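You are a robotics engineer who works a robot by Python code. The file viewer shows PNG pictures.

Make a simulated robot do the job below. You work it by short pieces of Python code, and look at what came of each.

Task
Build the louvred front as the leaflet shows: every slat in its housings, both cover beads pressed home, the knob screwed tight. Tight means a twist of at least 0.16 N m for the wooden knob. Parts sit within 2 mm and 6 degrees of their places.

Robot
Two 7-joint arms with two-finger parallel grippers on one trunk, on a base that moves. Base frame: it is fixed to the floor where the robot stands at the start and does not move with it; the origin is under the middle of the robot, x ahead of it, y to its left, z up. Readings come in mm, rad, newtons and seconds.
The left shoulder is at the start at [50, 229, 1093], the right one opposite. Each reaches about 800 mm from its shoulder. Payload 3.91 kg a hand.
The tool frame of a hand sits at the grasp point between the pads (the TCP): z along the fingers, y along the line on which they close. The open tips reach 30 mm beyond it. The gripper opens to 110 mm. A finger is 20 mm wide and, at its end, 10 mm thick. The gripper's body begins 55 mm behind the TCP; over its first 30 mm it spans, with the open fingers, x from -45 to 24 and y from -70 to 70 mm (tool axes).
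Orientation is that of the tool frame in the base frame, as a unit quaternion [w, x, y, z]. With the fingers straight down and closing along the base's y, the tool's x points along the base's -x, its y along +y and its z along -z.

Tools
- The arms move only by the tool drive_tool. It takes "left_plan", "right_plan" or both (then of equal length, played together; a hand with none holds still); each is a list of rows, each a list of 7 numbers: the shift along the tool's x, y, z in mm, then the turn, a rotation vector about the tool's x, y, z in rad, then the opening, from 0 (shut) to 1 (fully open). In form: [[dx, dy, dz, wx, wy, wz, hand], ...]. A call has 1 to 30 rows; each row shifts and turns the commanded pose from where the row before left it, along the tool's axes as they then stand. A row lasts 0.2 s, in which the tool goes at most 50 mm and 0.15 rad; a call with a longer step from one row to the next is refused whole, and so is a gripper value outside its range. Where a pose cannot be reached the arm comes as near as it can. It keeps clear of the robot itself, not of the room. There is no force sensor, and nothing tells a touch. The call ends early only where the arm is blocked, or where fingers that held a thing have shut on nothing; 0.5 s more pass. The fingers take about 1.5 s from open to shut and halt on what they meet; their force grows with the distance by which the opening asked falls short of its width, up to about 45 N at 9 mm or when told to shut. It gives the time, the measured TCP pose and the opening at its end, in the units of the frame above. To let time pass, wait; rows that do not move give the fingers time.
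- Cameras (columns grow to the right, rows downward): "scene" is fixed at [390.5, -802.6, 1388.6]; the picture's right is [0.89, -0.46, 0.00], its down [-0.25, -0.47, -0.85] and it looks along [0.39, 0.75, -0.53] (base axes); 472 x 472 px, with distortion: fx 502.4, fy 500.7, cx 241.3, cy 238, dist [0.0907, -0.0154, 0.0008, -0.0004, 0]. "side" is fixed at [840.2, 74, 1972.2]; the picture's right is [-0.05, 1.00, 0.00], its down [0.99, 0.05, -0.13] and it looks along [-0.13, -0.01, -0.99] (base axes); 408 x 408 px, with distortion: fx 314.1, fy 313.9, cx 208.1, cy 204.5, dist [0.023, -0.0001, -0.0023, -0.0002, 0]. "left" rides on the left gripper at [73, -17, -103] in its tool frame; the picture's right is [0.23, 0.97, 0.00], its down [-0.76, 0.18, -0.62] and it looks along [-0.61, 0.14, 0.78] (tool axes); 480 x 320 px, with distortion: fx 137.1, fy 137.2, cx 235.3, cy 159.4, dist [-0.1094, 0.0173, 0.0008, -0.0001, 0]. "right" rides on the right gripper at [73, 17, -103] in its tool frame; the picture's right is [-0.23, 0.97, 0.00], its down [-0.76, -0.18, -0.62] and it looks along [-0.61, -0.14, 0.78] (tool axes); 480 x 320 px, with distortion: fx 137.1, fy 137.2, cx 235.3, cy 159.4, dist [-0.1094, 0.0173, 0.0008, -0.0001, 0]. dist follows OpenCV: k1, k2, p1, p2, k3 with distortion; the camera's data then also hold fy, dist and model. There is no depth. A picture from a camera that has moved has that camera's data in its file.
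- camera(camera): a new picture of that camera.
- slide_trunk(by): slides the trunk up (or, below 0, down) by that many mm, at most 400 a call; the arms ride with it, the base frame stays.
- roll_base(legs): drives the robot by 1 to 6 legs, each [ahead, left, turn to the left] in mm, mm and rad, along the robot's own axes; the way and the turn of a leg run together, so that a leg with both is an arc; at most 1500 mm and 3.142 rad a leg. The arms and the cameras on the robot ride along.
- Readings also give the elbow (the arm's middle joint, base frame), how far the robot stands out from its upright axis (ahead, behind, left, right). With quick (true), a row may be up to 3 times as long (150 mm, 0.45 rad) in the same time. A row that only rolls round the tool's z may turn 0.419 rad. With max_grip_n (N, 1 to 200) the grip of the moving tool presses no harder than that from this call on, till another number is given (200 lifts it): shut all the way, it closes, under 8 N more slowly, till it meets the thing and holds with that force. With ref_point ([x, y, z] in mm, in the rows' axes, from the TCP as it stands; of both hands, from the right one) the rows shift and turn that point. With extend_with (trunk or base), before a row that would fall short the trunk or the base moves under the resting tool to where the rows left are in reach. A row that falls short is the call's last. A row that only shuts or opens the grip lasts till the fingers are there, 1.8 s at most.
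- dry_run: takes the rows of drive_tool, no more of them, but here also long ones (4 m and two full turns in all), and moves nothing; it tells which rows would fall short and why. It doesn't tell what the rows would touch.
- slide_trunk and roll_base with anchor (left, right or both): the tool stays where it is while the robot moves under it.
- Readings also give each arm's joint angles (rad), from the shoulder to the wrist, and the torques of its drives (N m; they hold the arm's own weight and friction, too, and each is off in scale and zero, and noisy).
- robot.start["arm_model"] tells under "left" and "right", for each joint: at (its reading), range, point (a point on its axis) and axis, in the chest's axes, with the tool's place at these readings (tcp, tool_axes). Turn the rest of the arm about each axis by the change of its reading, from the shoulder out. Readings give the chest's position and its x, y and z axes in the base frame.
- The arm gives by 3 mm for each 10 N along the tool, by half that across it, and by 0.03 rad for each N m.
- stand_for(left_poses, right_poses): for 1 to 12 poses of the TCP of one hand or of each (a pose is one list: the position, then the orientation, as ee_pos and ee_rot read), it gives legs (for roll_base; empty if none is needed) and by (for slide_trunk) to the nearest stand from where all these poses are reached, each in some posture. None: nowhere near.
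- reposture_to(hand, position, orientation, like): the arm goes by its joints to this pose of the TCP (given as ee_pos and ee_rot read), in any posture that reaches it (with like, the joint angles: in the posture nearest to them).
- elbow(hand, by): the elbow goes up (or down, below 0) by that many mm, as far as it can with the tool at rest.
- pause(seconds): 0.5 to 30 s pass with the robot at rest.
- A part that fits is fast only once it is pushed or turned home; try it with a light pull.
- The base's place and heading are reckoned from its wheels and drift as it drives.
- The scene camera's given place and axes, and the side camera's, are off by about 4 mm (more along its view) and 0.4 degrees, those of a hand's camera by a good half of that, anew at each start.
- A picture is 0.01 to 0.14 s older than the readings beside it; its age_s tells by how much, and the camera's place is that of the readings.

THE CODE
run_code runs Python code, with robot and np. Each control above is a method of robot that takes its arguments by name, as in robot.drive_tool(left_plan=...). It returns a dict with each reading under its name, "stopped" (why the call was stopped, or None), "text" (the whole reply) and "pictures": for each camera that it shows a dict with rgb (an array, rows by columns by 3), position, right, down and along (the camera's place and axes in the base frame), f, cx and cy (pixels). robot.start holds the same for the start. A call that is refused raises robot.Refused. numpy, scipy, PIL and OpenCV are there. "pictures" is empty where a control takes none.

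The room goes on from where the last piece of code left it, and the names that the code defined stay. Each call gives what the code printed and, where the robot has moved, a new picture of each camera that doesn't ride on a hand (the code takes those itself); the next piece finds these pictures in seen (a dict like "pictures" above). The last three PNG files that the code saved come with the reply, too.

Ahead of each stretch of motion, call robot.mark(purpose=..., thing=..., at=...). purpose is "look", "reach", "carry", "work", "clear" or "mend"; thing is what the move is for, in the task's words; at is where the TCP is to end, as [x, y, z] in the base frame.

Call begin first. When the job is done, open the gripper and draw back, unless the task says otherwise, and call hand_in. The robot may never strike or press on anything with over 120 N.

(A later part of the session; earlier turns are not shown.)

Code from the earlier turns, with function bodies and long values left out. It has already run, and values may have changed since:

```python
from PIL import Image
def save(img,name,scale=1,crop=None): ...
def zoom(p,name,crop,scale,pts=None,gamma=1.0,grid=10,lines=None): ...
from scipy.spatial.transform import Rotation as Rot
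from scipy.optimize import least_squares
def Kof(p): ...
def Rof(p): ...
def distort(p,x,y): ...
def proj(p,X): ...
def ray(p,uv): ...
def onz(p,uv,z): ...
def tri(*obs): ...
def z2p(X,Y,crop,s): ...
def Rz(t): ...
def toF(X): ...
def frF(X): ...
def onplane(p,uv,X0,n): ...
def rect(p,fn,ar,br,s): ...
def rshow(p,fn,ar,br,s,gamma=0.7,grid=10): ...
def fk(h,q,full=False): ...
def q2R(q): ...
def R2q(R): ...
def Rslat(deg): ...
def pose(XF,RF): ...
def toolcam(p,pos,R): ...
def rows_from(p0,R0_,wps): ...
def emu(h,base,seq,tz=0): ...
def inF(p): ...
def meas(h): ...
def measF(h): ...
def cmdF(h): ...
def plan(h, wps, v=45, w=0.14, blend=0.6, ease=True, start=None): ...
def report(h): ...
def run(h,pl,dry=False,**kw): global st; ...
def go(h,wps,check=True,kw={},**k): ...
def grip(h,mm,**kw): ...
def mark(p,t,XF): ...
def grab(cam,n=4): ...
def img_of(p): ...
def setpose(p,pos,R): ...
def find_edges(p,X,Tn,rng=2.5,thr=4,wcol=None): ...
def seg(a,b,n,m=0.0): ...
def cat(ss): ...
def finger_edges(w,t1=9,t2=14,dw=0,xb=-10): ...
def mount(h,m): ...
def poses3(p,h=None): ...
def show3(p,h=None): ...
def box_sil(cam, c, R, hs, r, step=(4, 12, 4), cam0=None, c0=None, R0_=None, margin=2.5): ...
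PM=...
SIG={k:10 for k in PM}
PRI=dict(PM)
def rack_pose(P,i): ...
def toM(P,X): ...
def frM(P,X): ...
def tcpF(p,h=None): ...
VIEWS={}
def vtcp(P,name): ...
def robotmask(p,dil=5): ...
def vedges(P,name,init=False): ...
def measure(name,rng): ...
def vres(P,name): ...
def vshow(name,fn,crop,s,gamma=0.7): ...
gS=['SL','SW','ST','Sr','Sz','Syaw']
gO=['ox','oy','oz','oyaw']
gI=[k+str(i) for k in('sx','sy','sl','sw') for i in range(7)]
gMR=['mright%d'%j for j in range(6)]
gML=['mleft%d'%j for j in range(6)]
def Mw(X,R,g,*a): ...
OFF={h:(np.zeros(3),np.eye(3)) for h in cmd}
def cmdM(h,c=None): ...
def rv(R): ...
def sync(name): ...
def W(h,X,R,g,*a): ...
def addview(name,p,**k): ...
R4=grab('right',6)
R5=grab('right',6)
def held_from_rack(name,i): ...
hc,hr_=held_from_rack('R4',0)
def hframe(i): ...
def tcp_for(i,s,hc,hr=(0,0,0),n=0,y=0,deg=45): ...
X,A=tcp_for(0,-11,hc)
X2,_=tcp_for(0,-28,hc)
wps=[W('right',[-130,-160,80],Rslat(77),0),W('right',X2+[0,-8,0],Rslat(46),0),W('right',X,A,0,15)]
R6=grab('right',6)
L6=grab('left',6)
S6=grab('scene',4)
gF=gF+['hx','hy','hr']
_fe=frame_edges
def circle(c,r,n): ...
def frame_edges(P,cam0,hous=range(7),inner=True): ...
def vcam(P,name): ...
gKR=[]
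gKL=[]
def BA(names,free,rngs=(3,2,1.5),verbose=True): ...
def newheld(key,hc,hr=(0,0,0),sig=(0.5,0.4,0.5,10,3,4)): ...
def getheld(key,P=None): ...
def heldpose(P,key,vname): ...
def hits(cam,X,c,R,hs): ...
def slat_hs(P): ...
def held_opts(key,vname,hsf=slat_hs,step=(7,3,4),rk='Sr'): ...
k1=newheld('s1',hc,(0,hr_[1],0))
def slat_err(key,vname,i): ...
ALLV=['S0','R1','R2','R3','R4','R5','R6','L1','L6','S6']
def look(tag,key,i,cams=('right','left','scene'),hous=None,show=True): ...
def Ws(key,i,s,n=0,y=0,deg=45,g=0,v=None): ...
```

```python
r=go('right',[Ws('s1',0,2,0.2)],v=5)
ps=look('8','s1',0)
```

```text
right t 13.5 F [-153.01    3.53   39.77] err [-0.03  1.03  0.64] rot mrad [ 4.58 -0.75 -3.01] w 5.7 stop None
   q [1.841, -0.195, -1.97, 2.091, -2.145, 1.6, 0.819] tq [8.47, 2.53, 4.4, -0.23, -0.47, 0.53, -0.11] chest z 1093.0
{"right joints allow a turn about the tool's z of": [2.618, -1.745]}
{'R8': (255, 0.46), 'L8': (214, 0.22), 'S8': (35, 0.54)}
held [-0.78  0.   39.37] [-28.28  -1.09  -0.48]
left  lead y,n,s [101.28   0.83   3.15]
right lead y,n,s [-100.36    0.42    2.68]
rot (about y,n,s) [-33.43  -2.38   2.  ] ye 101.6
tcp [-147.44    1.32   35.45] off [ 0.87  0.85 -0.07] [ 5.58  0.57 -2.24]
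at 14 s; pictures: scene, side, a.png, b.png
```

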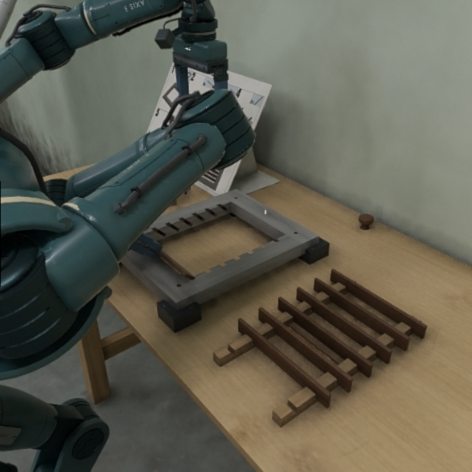

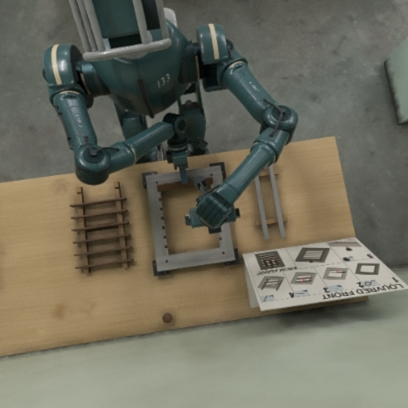

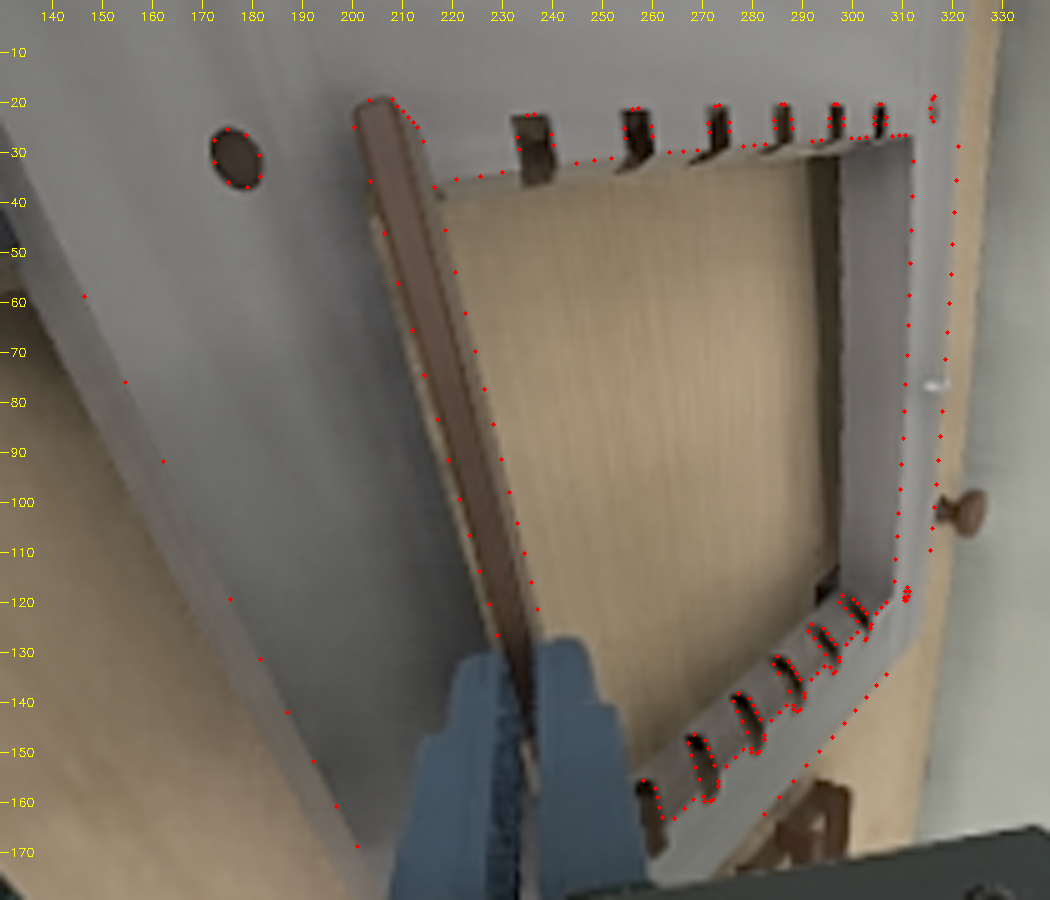

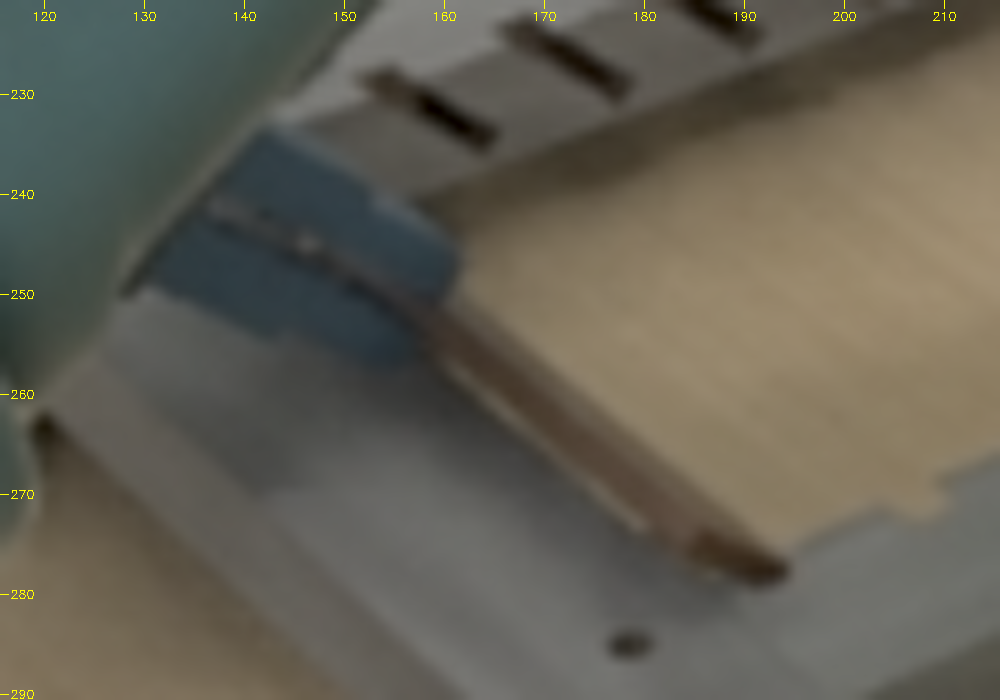

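```python
SIG['s1:3']=2
r=go('right',[Ws('s1',0,3.2,-0.3),Ws('s1',0,8,-0.2)],v=4)
ps=look('9','s1',0)
```

```text
right t 14.4 F [-147.58    2.13   34.97] err [ 1.7   0.22 -0.69] rot mrad [ 4.29 -0.92  1.05] w 5.7 stop None
   q [1.838, -0.182, -1.976, 2.086, -2.15, 1.581, 0.799] tq [8.86, 2.43, 4.33, 0.02, -0.58, 0.53, -0.08] chest z 1093.0
{"right joints allow a turn about the tool's z of": [2.618, -1.92]}
{'R9': (251, 0.53), 'L9': (218, 0.26), 'S9': (30, 0.28)}
held [-0.89 -0.1  39.5 ] [-2.31 -0.62 -0.7 ]
left  lead y,n,s [100.91  -0.27   7.47]
right lead y,n,s [-100.74    0.39    7.64]
rot (about y,n,s) [ 4.84  0.83 -3.31] ye 101.6
tcp [-143.87    0.9    32.65] off [0.73 1.02 0.6 ] [ 3.66 -0.76  0.2 ]
at 14 s; pictures: scene, side, a.png, b.png
```

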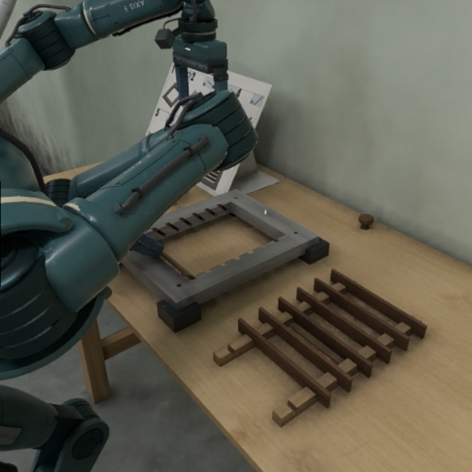

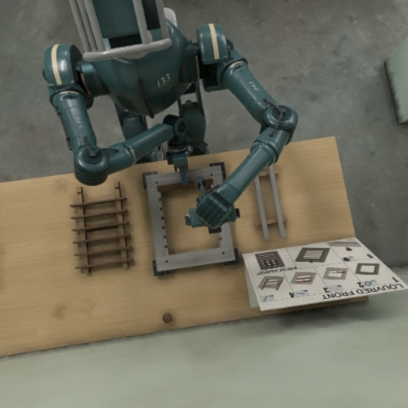

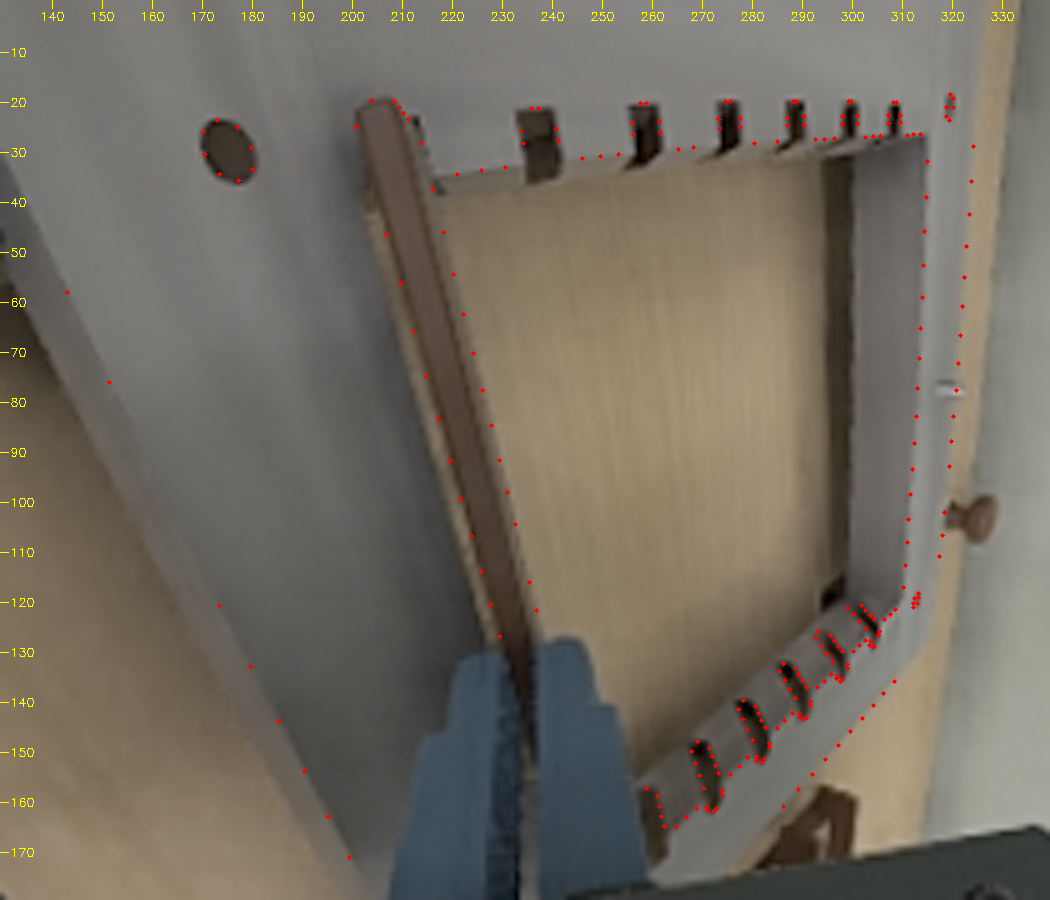

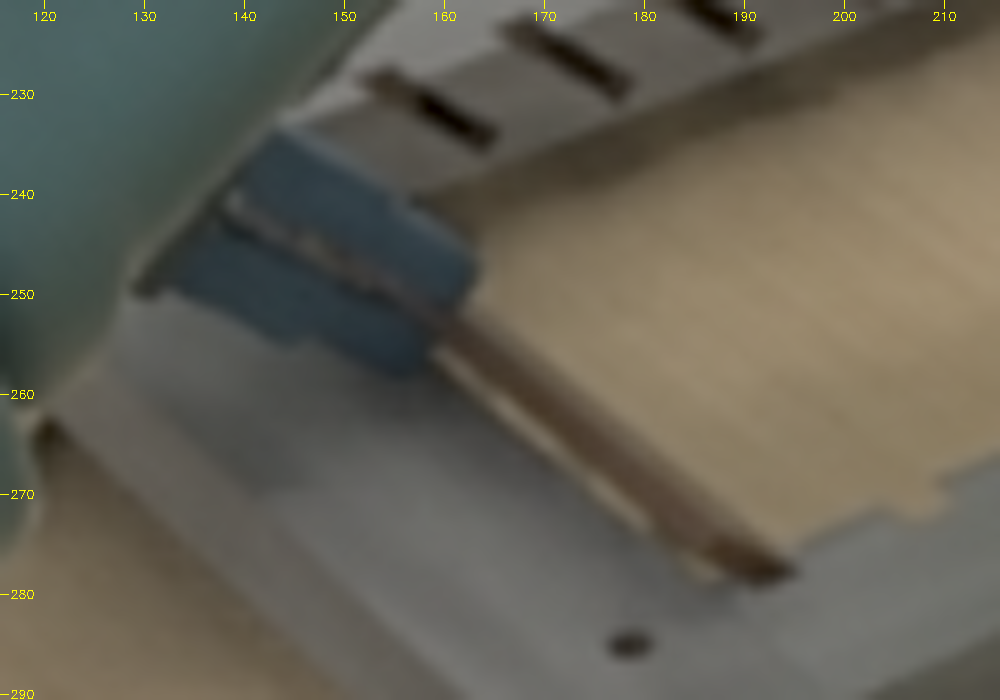

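```python
mark('clear','slat 1',cmdF('right')[0])
r=grip('right',10)
R10=grab('right',5);S10=grab('scene',3);L10=grab('left',5)
zoom(R10,'a.png',(130,0,340,180),5,gamma=0.7);zoom(S10,'b.png',(117,222,217,292),10,gamma=0.7);zoom(L10,'c.png',(140,0,300,80),8,gamma=0.6)
```

```text
right t 15.0 F [-147.7     2.05   35.07] err [ 1.58  0.14 -0.59] rot mrad [ 3.22 -0.81  3.65] w 9.6 stop None
   q [1.838, -0.182, -1.977, 2.086, -2.15, 1.58, 0.799] tq [8.56, 1.33, 4.27, -0.21, -0.45, 0.52, -0.02] chest z 1093.0
{"right joints allow a turn about the tool's z of": [2.618, -1.92]}
at 15 s; pictures: scene, side, a.png, b.png, c.png
```

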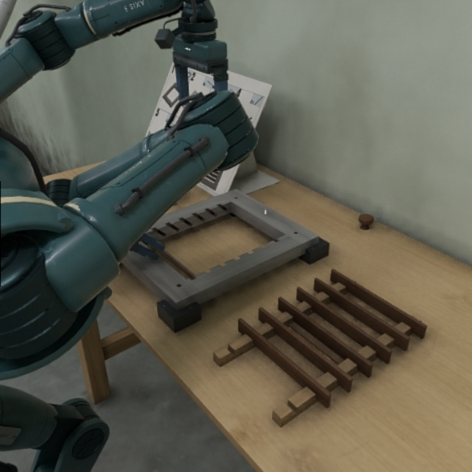

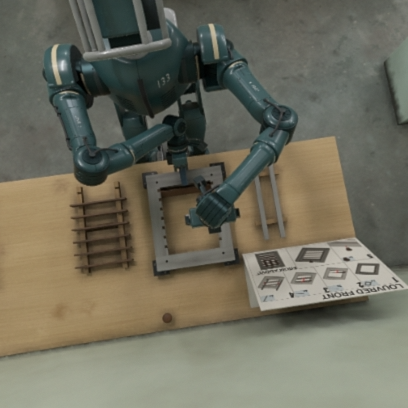

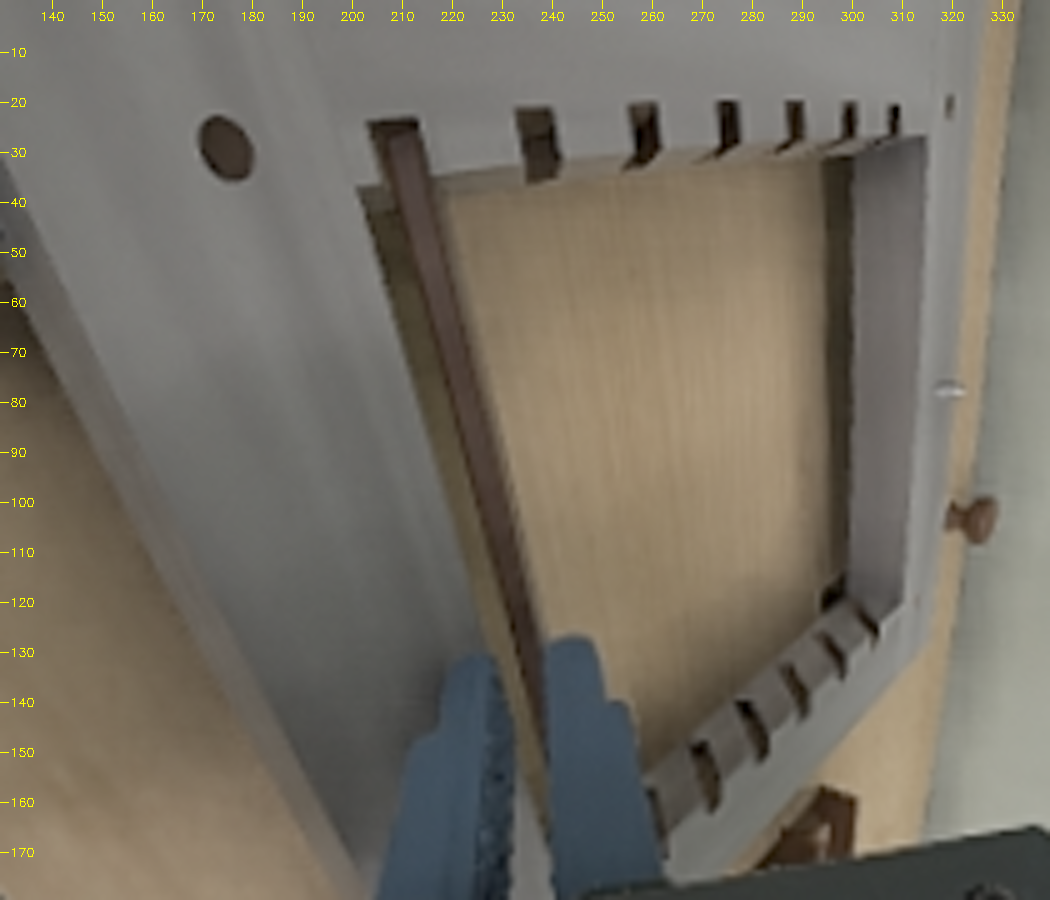

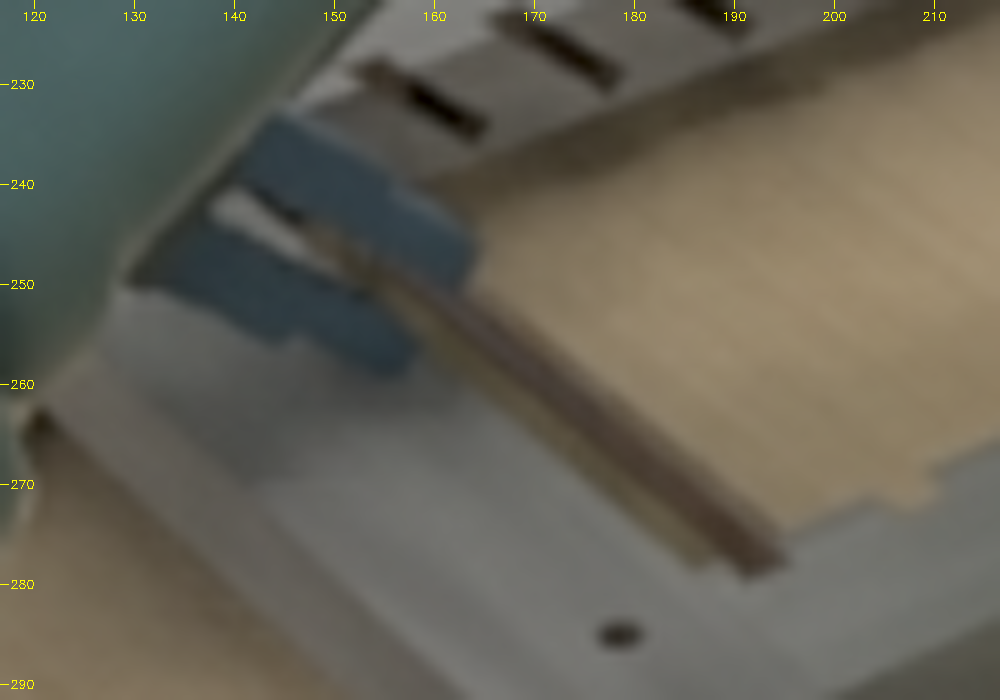

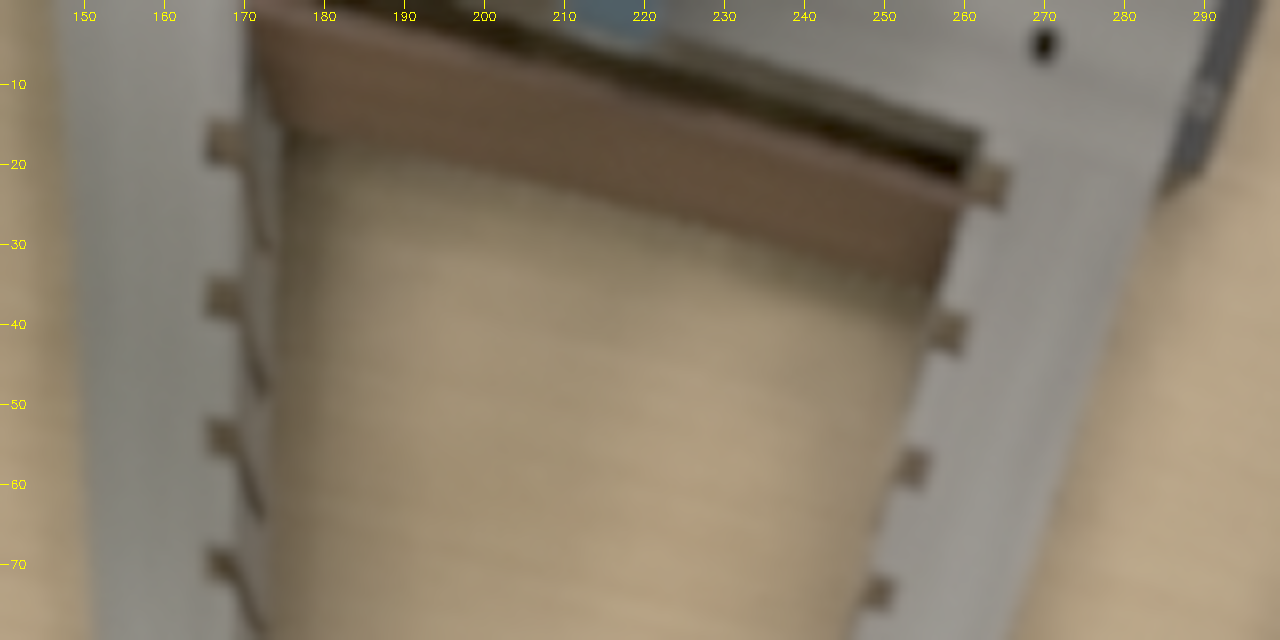

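```python
def seat_check(p,name,i,s0=None):
    c=vcam(PM,name);c2=dict(c);c2['f32']=p['f32'];c2.pop('spl');o,Rh=hframe(i)
    def E(x):
        R=Rh@Rot.from_rotvec([0,x[1]/100,0]).as_matrix()
        X,T,_,Xl=box_sil(c['position'],o+Rh@[0,-0.45,x[0]-PM['SW']/2],R,slat_hs(PM),PM['Sr'],step=(5,3,4));k=abs(Xl[:,0])<85
        return X[k],T[k]
    x=np.array([s0 or PM['dep'],0])
    for rng in(2.5,1.5):
        uv,n,ok,m=find_edges(c2,*E(x),rng=rng,thr=6)
        x=least_squares(lambda x:((proj(c2,E(x)[0])-uv)*n).sum(1)[ok]/0.2,x,loss='soft_l1').x
    print('slat',i+1,'lead s left/right',round(x[0]-x[1],2),round(x[0]+x[1],2),'of',round(PM['dep'],2),ok.sum())
seat_check(L10,'L9',0)
sync('R3');OFFR=OFF['right']
def to_rack(i,depth=8):
    OFF['right']=OFFR
    a,A=cmdM('right');X=np.array([PM['sx%d'%i],PM['sy%d'%i],PM['Sz']-depth+30])
    back=a-A[:,2]*22+[0,0,8]
    mid=[max(0.5*(back[0]+X[0]),-125),-170,85]
    mark('reach','slat %d'%(i+1),frM(PM,X))
    go('right',[Mw(back,A,12,20),W('right',mid,Rslat(77),22),W('right',X+[0,0,35],Rslat(90),22),W('right',X,Rslat(90),22,18)])
    p=grab('right',5);n='G%d'%i;addview(n,p,frame=False,slats=range(i,7))
    BA([n],[],(3,2,1.3),2);sync(n);print('want',X)
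    vshow(n,'a.png',(150,0,480,200),4)
    return X
Xg=to_rack(1)
```

```text
slat 1 lead s left/right 31.69 32.62 of 32.21 57
tcp [-147.64 -323.53   13.74] off [ 1.85  0.98 -1.49] [4.17 2.99 1.74]
right t 18.1 F [-108.31 -322.04   13.47] err [ 2.77  1.59 -1.6 ] rot mrad [ 3.33 -5.45  0.41] w 22.9 stop None
   q [1.824, 1.094, -2.025, 2.142, -1.602, 1.314, -0.536] tq [8.61, -1.1, 5.01, 0.32, 0.09, 0.1, -0.13] chest z 1092.7
{"right joints allow a turn about the tool's z of": [3.491, -2.443]}
{'G1': (193, 0.34)}
tcp [-104.52 -323.73    9.94] off [ 1.94  1.94 -1.51] [ 4.39 -4.88 -0.22]
want [-104.61 -324.69    9.96]
at 18 s; pictures: scene, side, a.png
```

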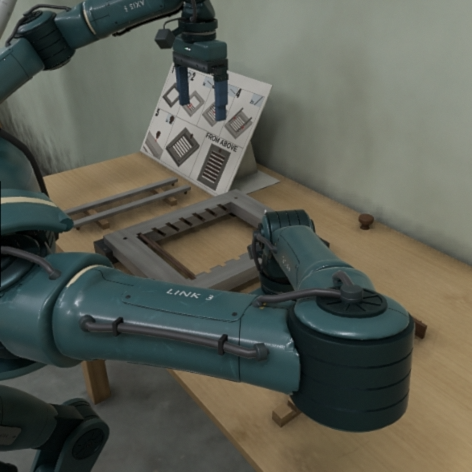

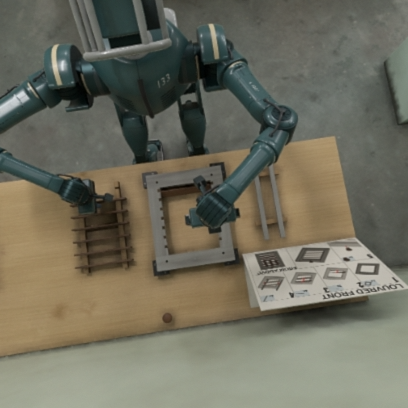

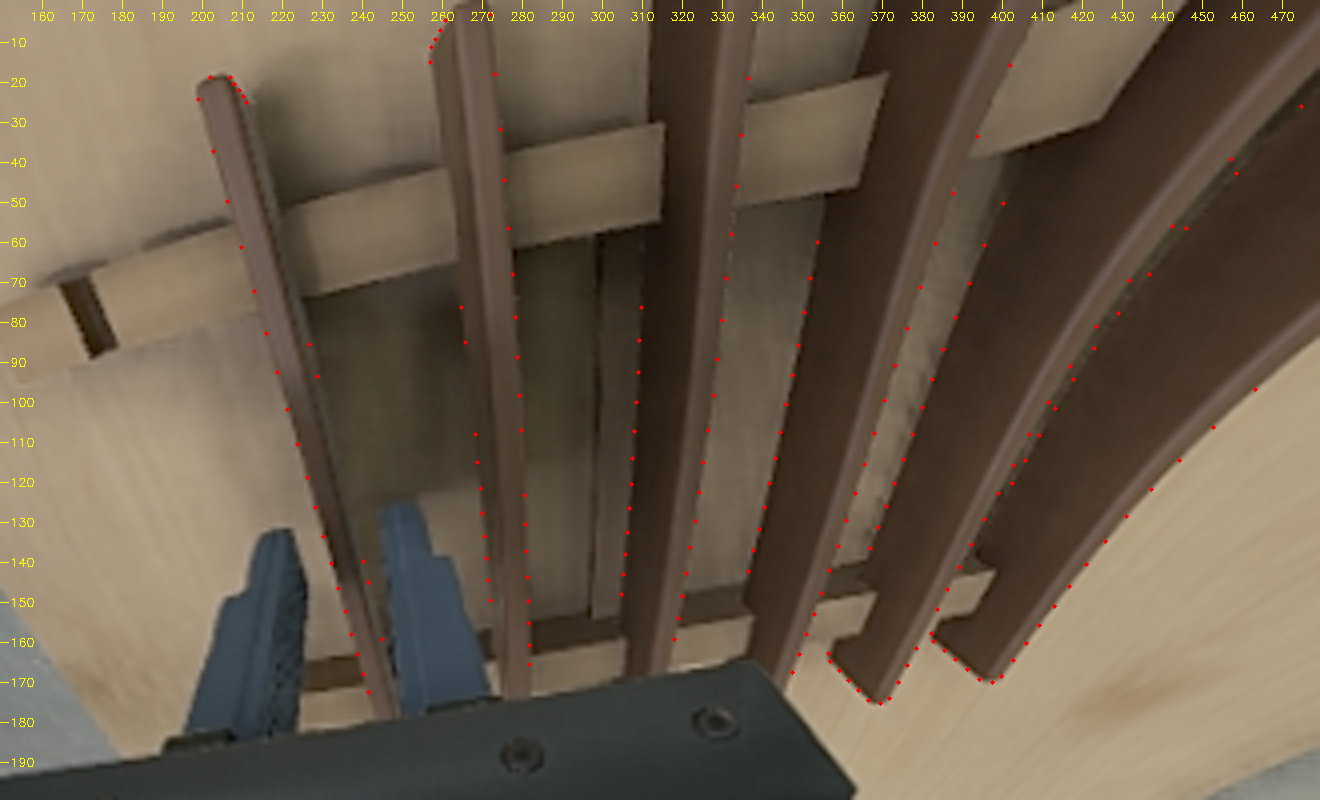

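```python
OFFF=(np.array([1.8,0.7,-0.1]),Rot.from_rotvec(np.array([4,5,-0.8])/1000).as_matrix())
def pick_carry(i):
    global OFFR,OFFF
    OFFR=OFF['right']
    r=grip('right',0,max_grip_n=35)
    assert 4.5<r['right_width']<7
    p=grab('right',5);n='H%d'%i;addview(n,p,frame=False,slats=range(i,7));BA([n],[],(3,2,1.3),2)
    hc,hr_=held_from_rack(n,i);print('held',hc,hr_)
    key='s%d'%(i+1);hc[1]=0.1;newheld(key,hc,(0,hr_[1],-0.7),sig=(0.5,0.3,0.5,2,3,2))
    a,A=cmdM('right');OFF['right']=OFFF
    X2,_=tcp_for(i,-26,hc)
    wps=[Mw(a+[0,0,14],A,0,14),Mw(a+[0,0,48],A,0,30),W('right',[max(0.5*(a[0]+X2[0]),-125),-170,80],Rslat(76),0),W('right',X2+[0,-6,0],Rslat(46),0),Ws(key,i,-7,0.4,v=12)]
    mark('carry','slat %d'%(i+1),Ws(key,i,24)[0])
    go('right',wps)
    ps=look('a%d'%i,key,i,hous=range(i,7));OFFF=OFF['right']
pick_carry(1)
```

```text
right t 19.1 F [-108.15 -322.27   13.57] err [ 2.92  1.35 -1.5 ] rot mrad [ 3.33 -5.45  0.41] w 5.9 stop None
   q [1.824, 1.094, -2.023, 2.142, -1.602, 1.316, -0.538] tq [8.51, -1.54, 4.82, 0.63, 0.05, -0.03, -0.07] chest z 1092.7
{"right joints allow a turn about the tool's z of": [3.491, -2.443]}
{'H1': (178, 0.32)}
held [-0.67 -0.48 36.1 ] [15.27 -0.27 -1.94]
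right t 22.1 F [-121.91    3.     44.37] err [2.57 1.   0.26] rot mrad [-4.76 -1.22  0.55] w 5.8 stop None
   q [1.85, -0.141, -1.974, 2.042, -2.161, 1.55, 0.728] tq [9.08, 2.01, 4.43, -0.08, -0.58, 0.52, 0.01] chest z 1092.7
{"right joints allow a turn about the tool's z of": [2.793, -2.269]}
{'Ra1': (230, 0.44), 'La1': (239, 0.28), 'Sa1': (34, 0.52)}
held [-0.9  -0.24 35.59] [ 1.19  1.42 -1.76]
left  lead y,n,s [100.71   0.56  -8.24]
right lead y,n,s [-100.94    1.17   -8.37]
rot (about y,n,s) [-5.51 -0.65 -3.03] ye 101.6
tcp [-118.21    0.86   41.3 ] off [1.59 0.9  0.81] [ 0.97 -1.7  -1.06]
at 22 s; pictures: scene, side, a.png, b.png
```

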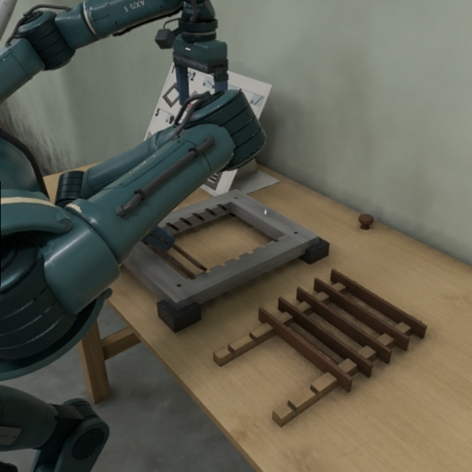

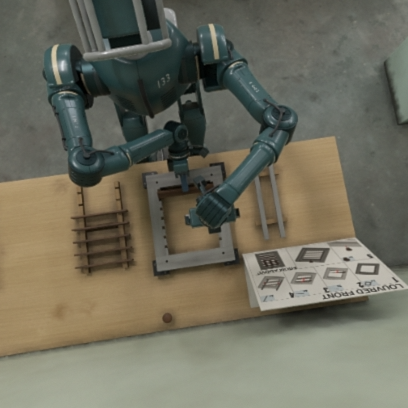

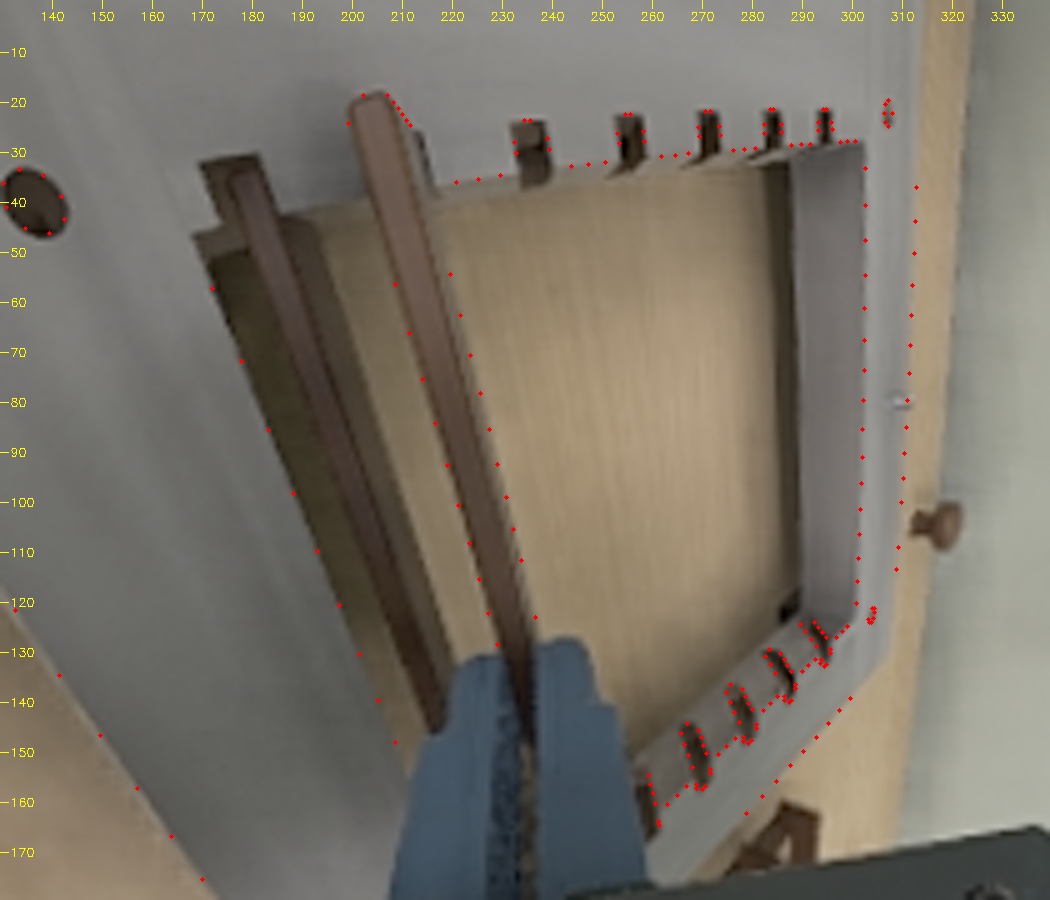

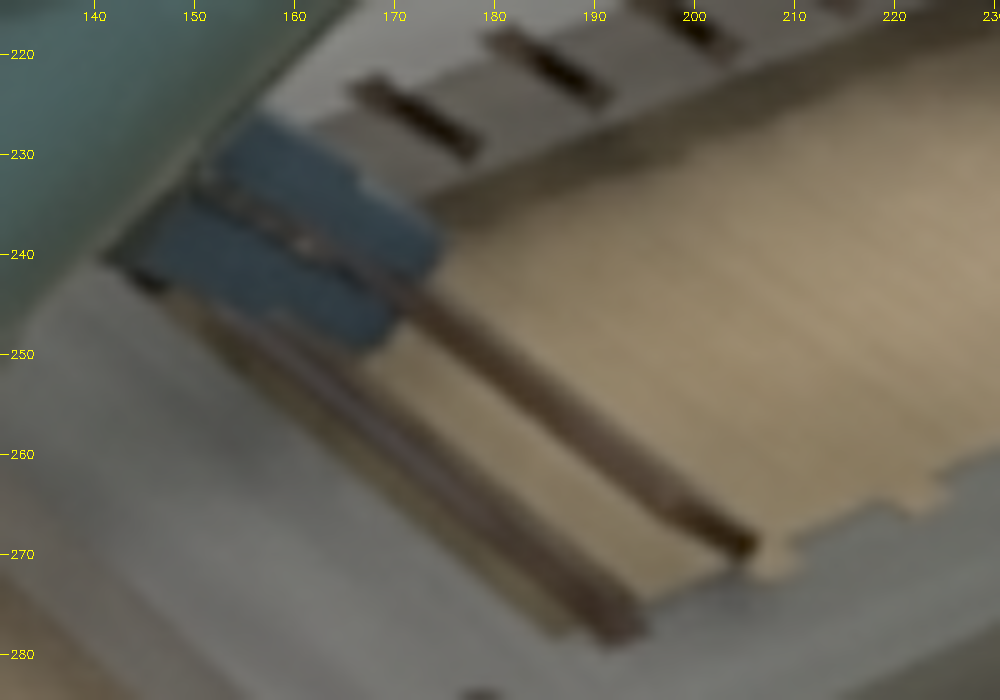

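```python
def errs(key,vname,i):
    c,R=heldpose(PM,key,vname);o,Rh=hframe(i)
    return np.array([Rh.T@(c+R@[e*PM['SL']/2,0,PM['SW']/2]-o) for e in(1,-1)])
def enter(i):
    key='s%d'%(i+1)
    go('right',[Ws(key,i,-3.5,0.4),Ws(key,i,1.5,0.0)],v=5)
    look('b%d'%i,key,i,hous=range(i,7)); return errs(key,'Rb%d'%i,i)
def deeper(i,s=7,tag='c'):
    key='s%d'%(i+1)
    go('right',([Ws(key,i,2.5,-0.35)] if tag=='c' else [])+[Ws(key,i,s,-0.25)],v=5)
    look(tag+'%d'%i,key,i,hous=range(i,7)); return errs(key,'R%s%d'%(tag,i),i)
e=enter(1)
if e[:,2].min()>-1 and abs(e[:,1]).max()<1.0: e=deeper(1,12)
```

```text
right t 23.2 F [-115.89    3.01   37.47] err [2.05 0.93 0.69] rot mrad [ 1.21 -3.93  1.07] w 5.8 stop None
   q [1.834, -0.134, -1.993, 2.023, -2.18, 1.525, 0.719] tq [9.05, 1.44, 4.23, -0.19, -0.48, 0.44, 0.01] chest z 1092.7
{"right joints allow a turn about the tool's z of": [2.793, -2.094]}
{'Rb1': (230, 0.54), 'Lb1': (242, 0.22), 'Sb1': (35, 0.48)}
held [-0.9  -0.2  35.64] [ 0.67 -0.25 -1.87]
left  lead y,n,s [101.06  -0.35   1.13]
right lead y,n,s [-100.59   -0.21    1.43]
rot (about y,n,s) [-0.75  1.47 -0.7 ] ye 101.6
tcp [-112.13    1.05   33.9 ] off [1.13 1.01 0.74] [ 2.77 -2.76  1.58]
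right t 24.3 F [-110.1     2.36   28.77] err [ 0.2   0.44 -0.48] rot mrad [ 0.91 -8.23  3.93] w 5.8 stop None
   q [1.82, -0.131, -2.016, 2.007, -2.206, 1.508, 0.716] tq [8.07, 1.8, 3.6, 0.11, 0.2, 0.13, -0.11] chest z 1092.7
{"right joints allow a turn about the tool's z of": [2.967, -2.094]}
{'Rc1': (228, 0.56), 'Lc1': (242, 0.22), 'Sc1': (30, 0.3)}
held [-0.87 -0.11 35.88] [-0.92  0.95 -0.76]
left  lead y,n,s [100.57  -0.29  11.11]
right lead y,n,s [-101.07   -0.4    11.97]
rot (about y,n,s) [-5.7   4.28  0.53] ye 101.6
tcp [-105.29    0.44   26.58] off [0.33 0.56 0.94] [ 4.55 -7.33  4.17]
at 24 s; pictures: scene, side, a.png, b.png
```

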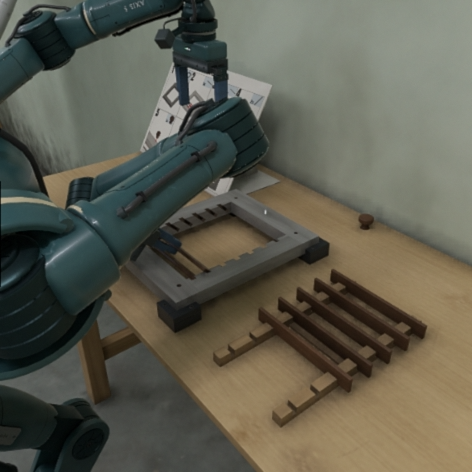

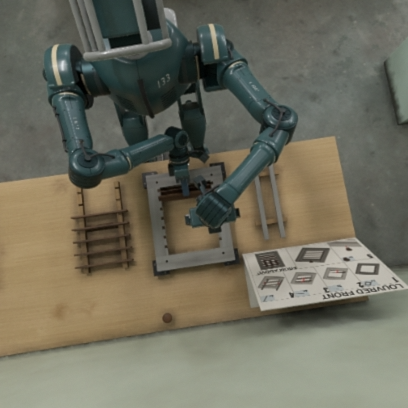

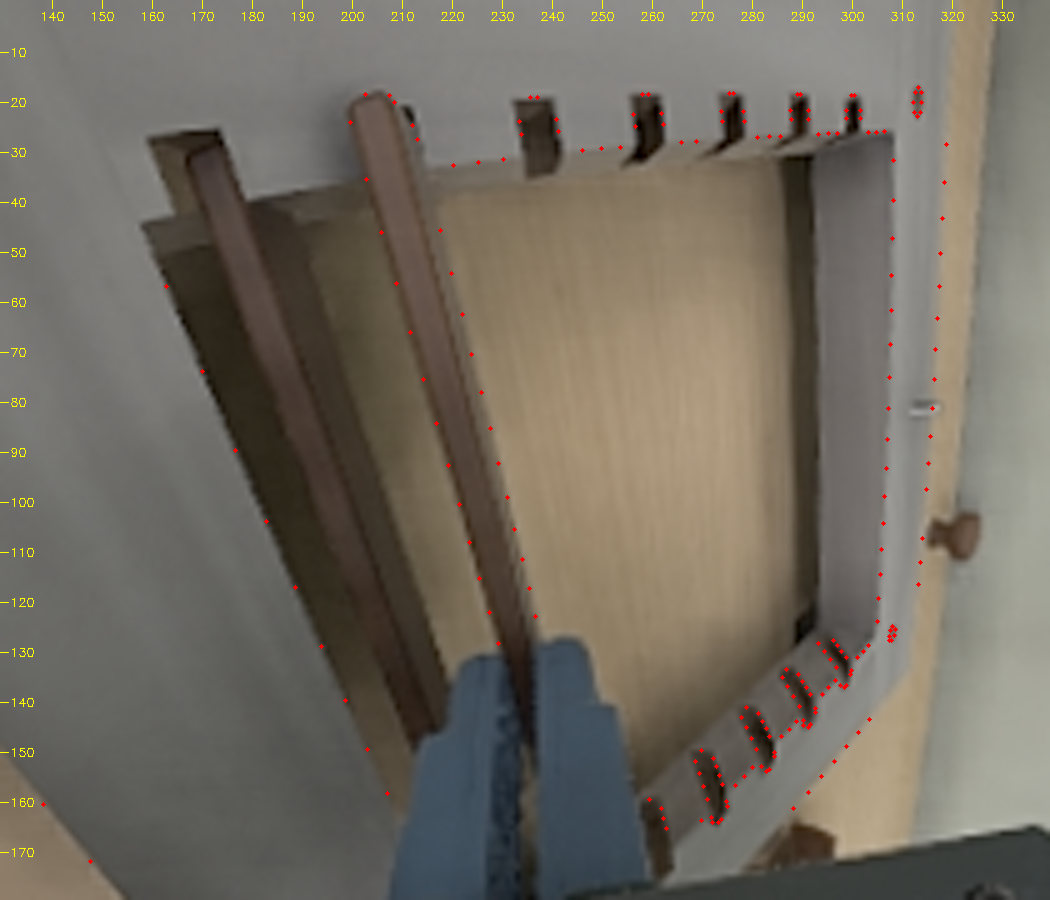

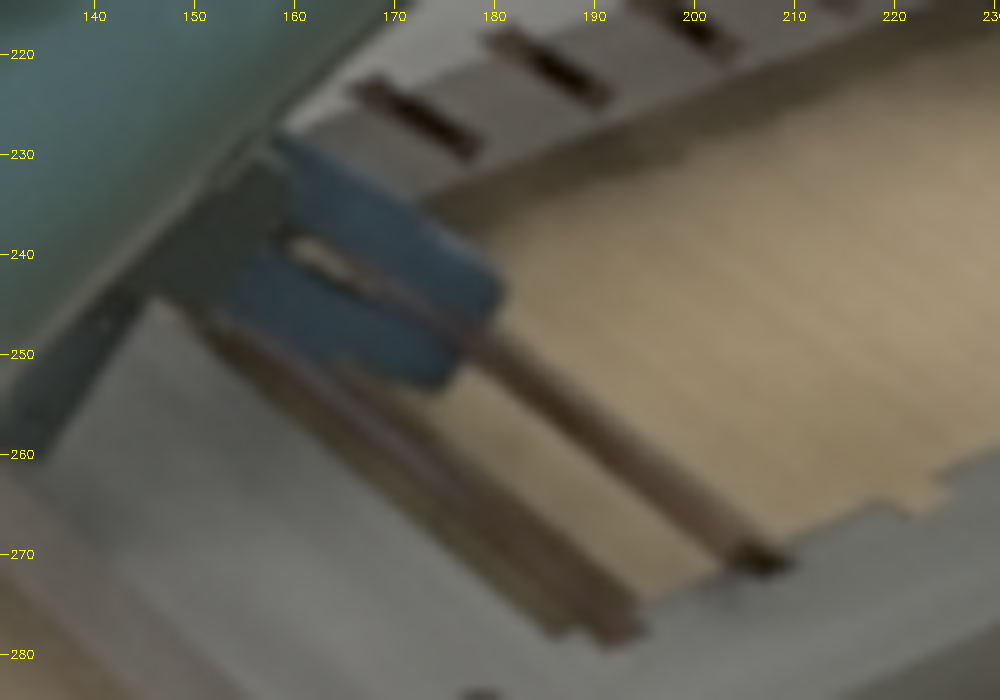

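```python
def seat_check(p,name,i,s0=None):
    c=vcam(PM,name);c2=dict(c);c2['f32']=p['f32'];c2.pop('spl');o,Rh=hframe(i)
    def E(x):
        R=Rh@Rot.from_rotvec([0,x[1]/100,0]).as_matrix()
        X,T,_,Xl=box_sil(c['position'],o+Rh@[0,-0.45,x[0]-PM['SW']/2],R,slat_hs(PM),PM['Sr'],step=(5,3,4));k=abs(Xl[:,0])<85
        return X[k],T[k]
    x=np.array([s0 or PM['dep'],0])
    for rng in(2.5,1.5):
        uv,n,ok,m=find_edges(c2,*E(x),rng=rng,thr=6)
        s=least_squares(lambda x:((proj(c2,E(x)[0])-uv)*n).sum(1)[ok]/0.2,x,loss='soft_l1');x=s.x
    print('slat',i+1,'lead s left/right',round(x[0]-x[1],2),round(x[0]+x[1],2),'of',round(PM['dep'],2),ok.sum(),np.median(abs(s.fun)).round(2))
    return x[0]-abs(x[1])>30 and ok.sum()>35
def release(i):
    mark('clear','slat %d'%(i+1),cmdF('right')[0]);grip('right',10)
    Lp=grab('left',5);Rp=grab('right',3)
    a=zoom(Lp,None,(140,0,300,140),5,gamma=0.6);b=zoom(Rp,None,(130,0,340,140),5,gamma=0.7)
    Image.fromarray(np.hstack([a,b])).save('c.png')
    return seat_check(Lp,'Lc%d'%i,i)
if release(1): Xg=to_rack(2)
```

```text
right t 25.0 F [-110.32    1.79   28.57] err [-0.02 -0.13 -0.68] rot mrad [ 1.9  -0.67  7.07] w 9.1 stop None
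   q [1.819, -0.127, -2.016, 2.007, -2.201, 1.503, 0.712] tq [9.77, 2.15, 4.57, -0.43, -0.45, 0.47, -0.06] chest z 1092.7
{"right joints allow a turn about the tool's z of": [2.967, -2.094]}
slat 2 lead s left/right 31.63 32.42 of 32.21 59 0.59
right t 28.0 F [ -63.07 -324.28   15.17] err [3.28 0.22 0.08] rot mrad [ 1.6  -4.58  6.89] w 22.5 stop None
   q [1.806, 1.002, -2.002, 1.957, -1.539, 1.312, -0.646] tq [9.48, -1.73, 5.37, 0.29, 0.0, -0.05, 0.0] chest z 1092.4
{"right joints allow a turn about the tool's z of": [3.665, -2.269]}
{'G2': (155, 0.41)}
tcp [ -59.37 -326.5    11.31] off [ 2.36  0.05 -0.16] [ 3.15 -2.65  5.53]
want [ -59.79 -324.62    9.96]
at 28 s; pictures: scene, side, c.png, a.png
```

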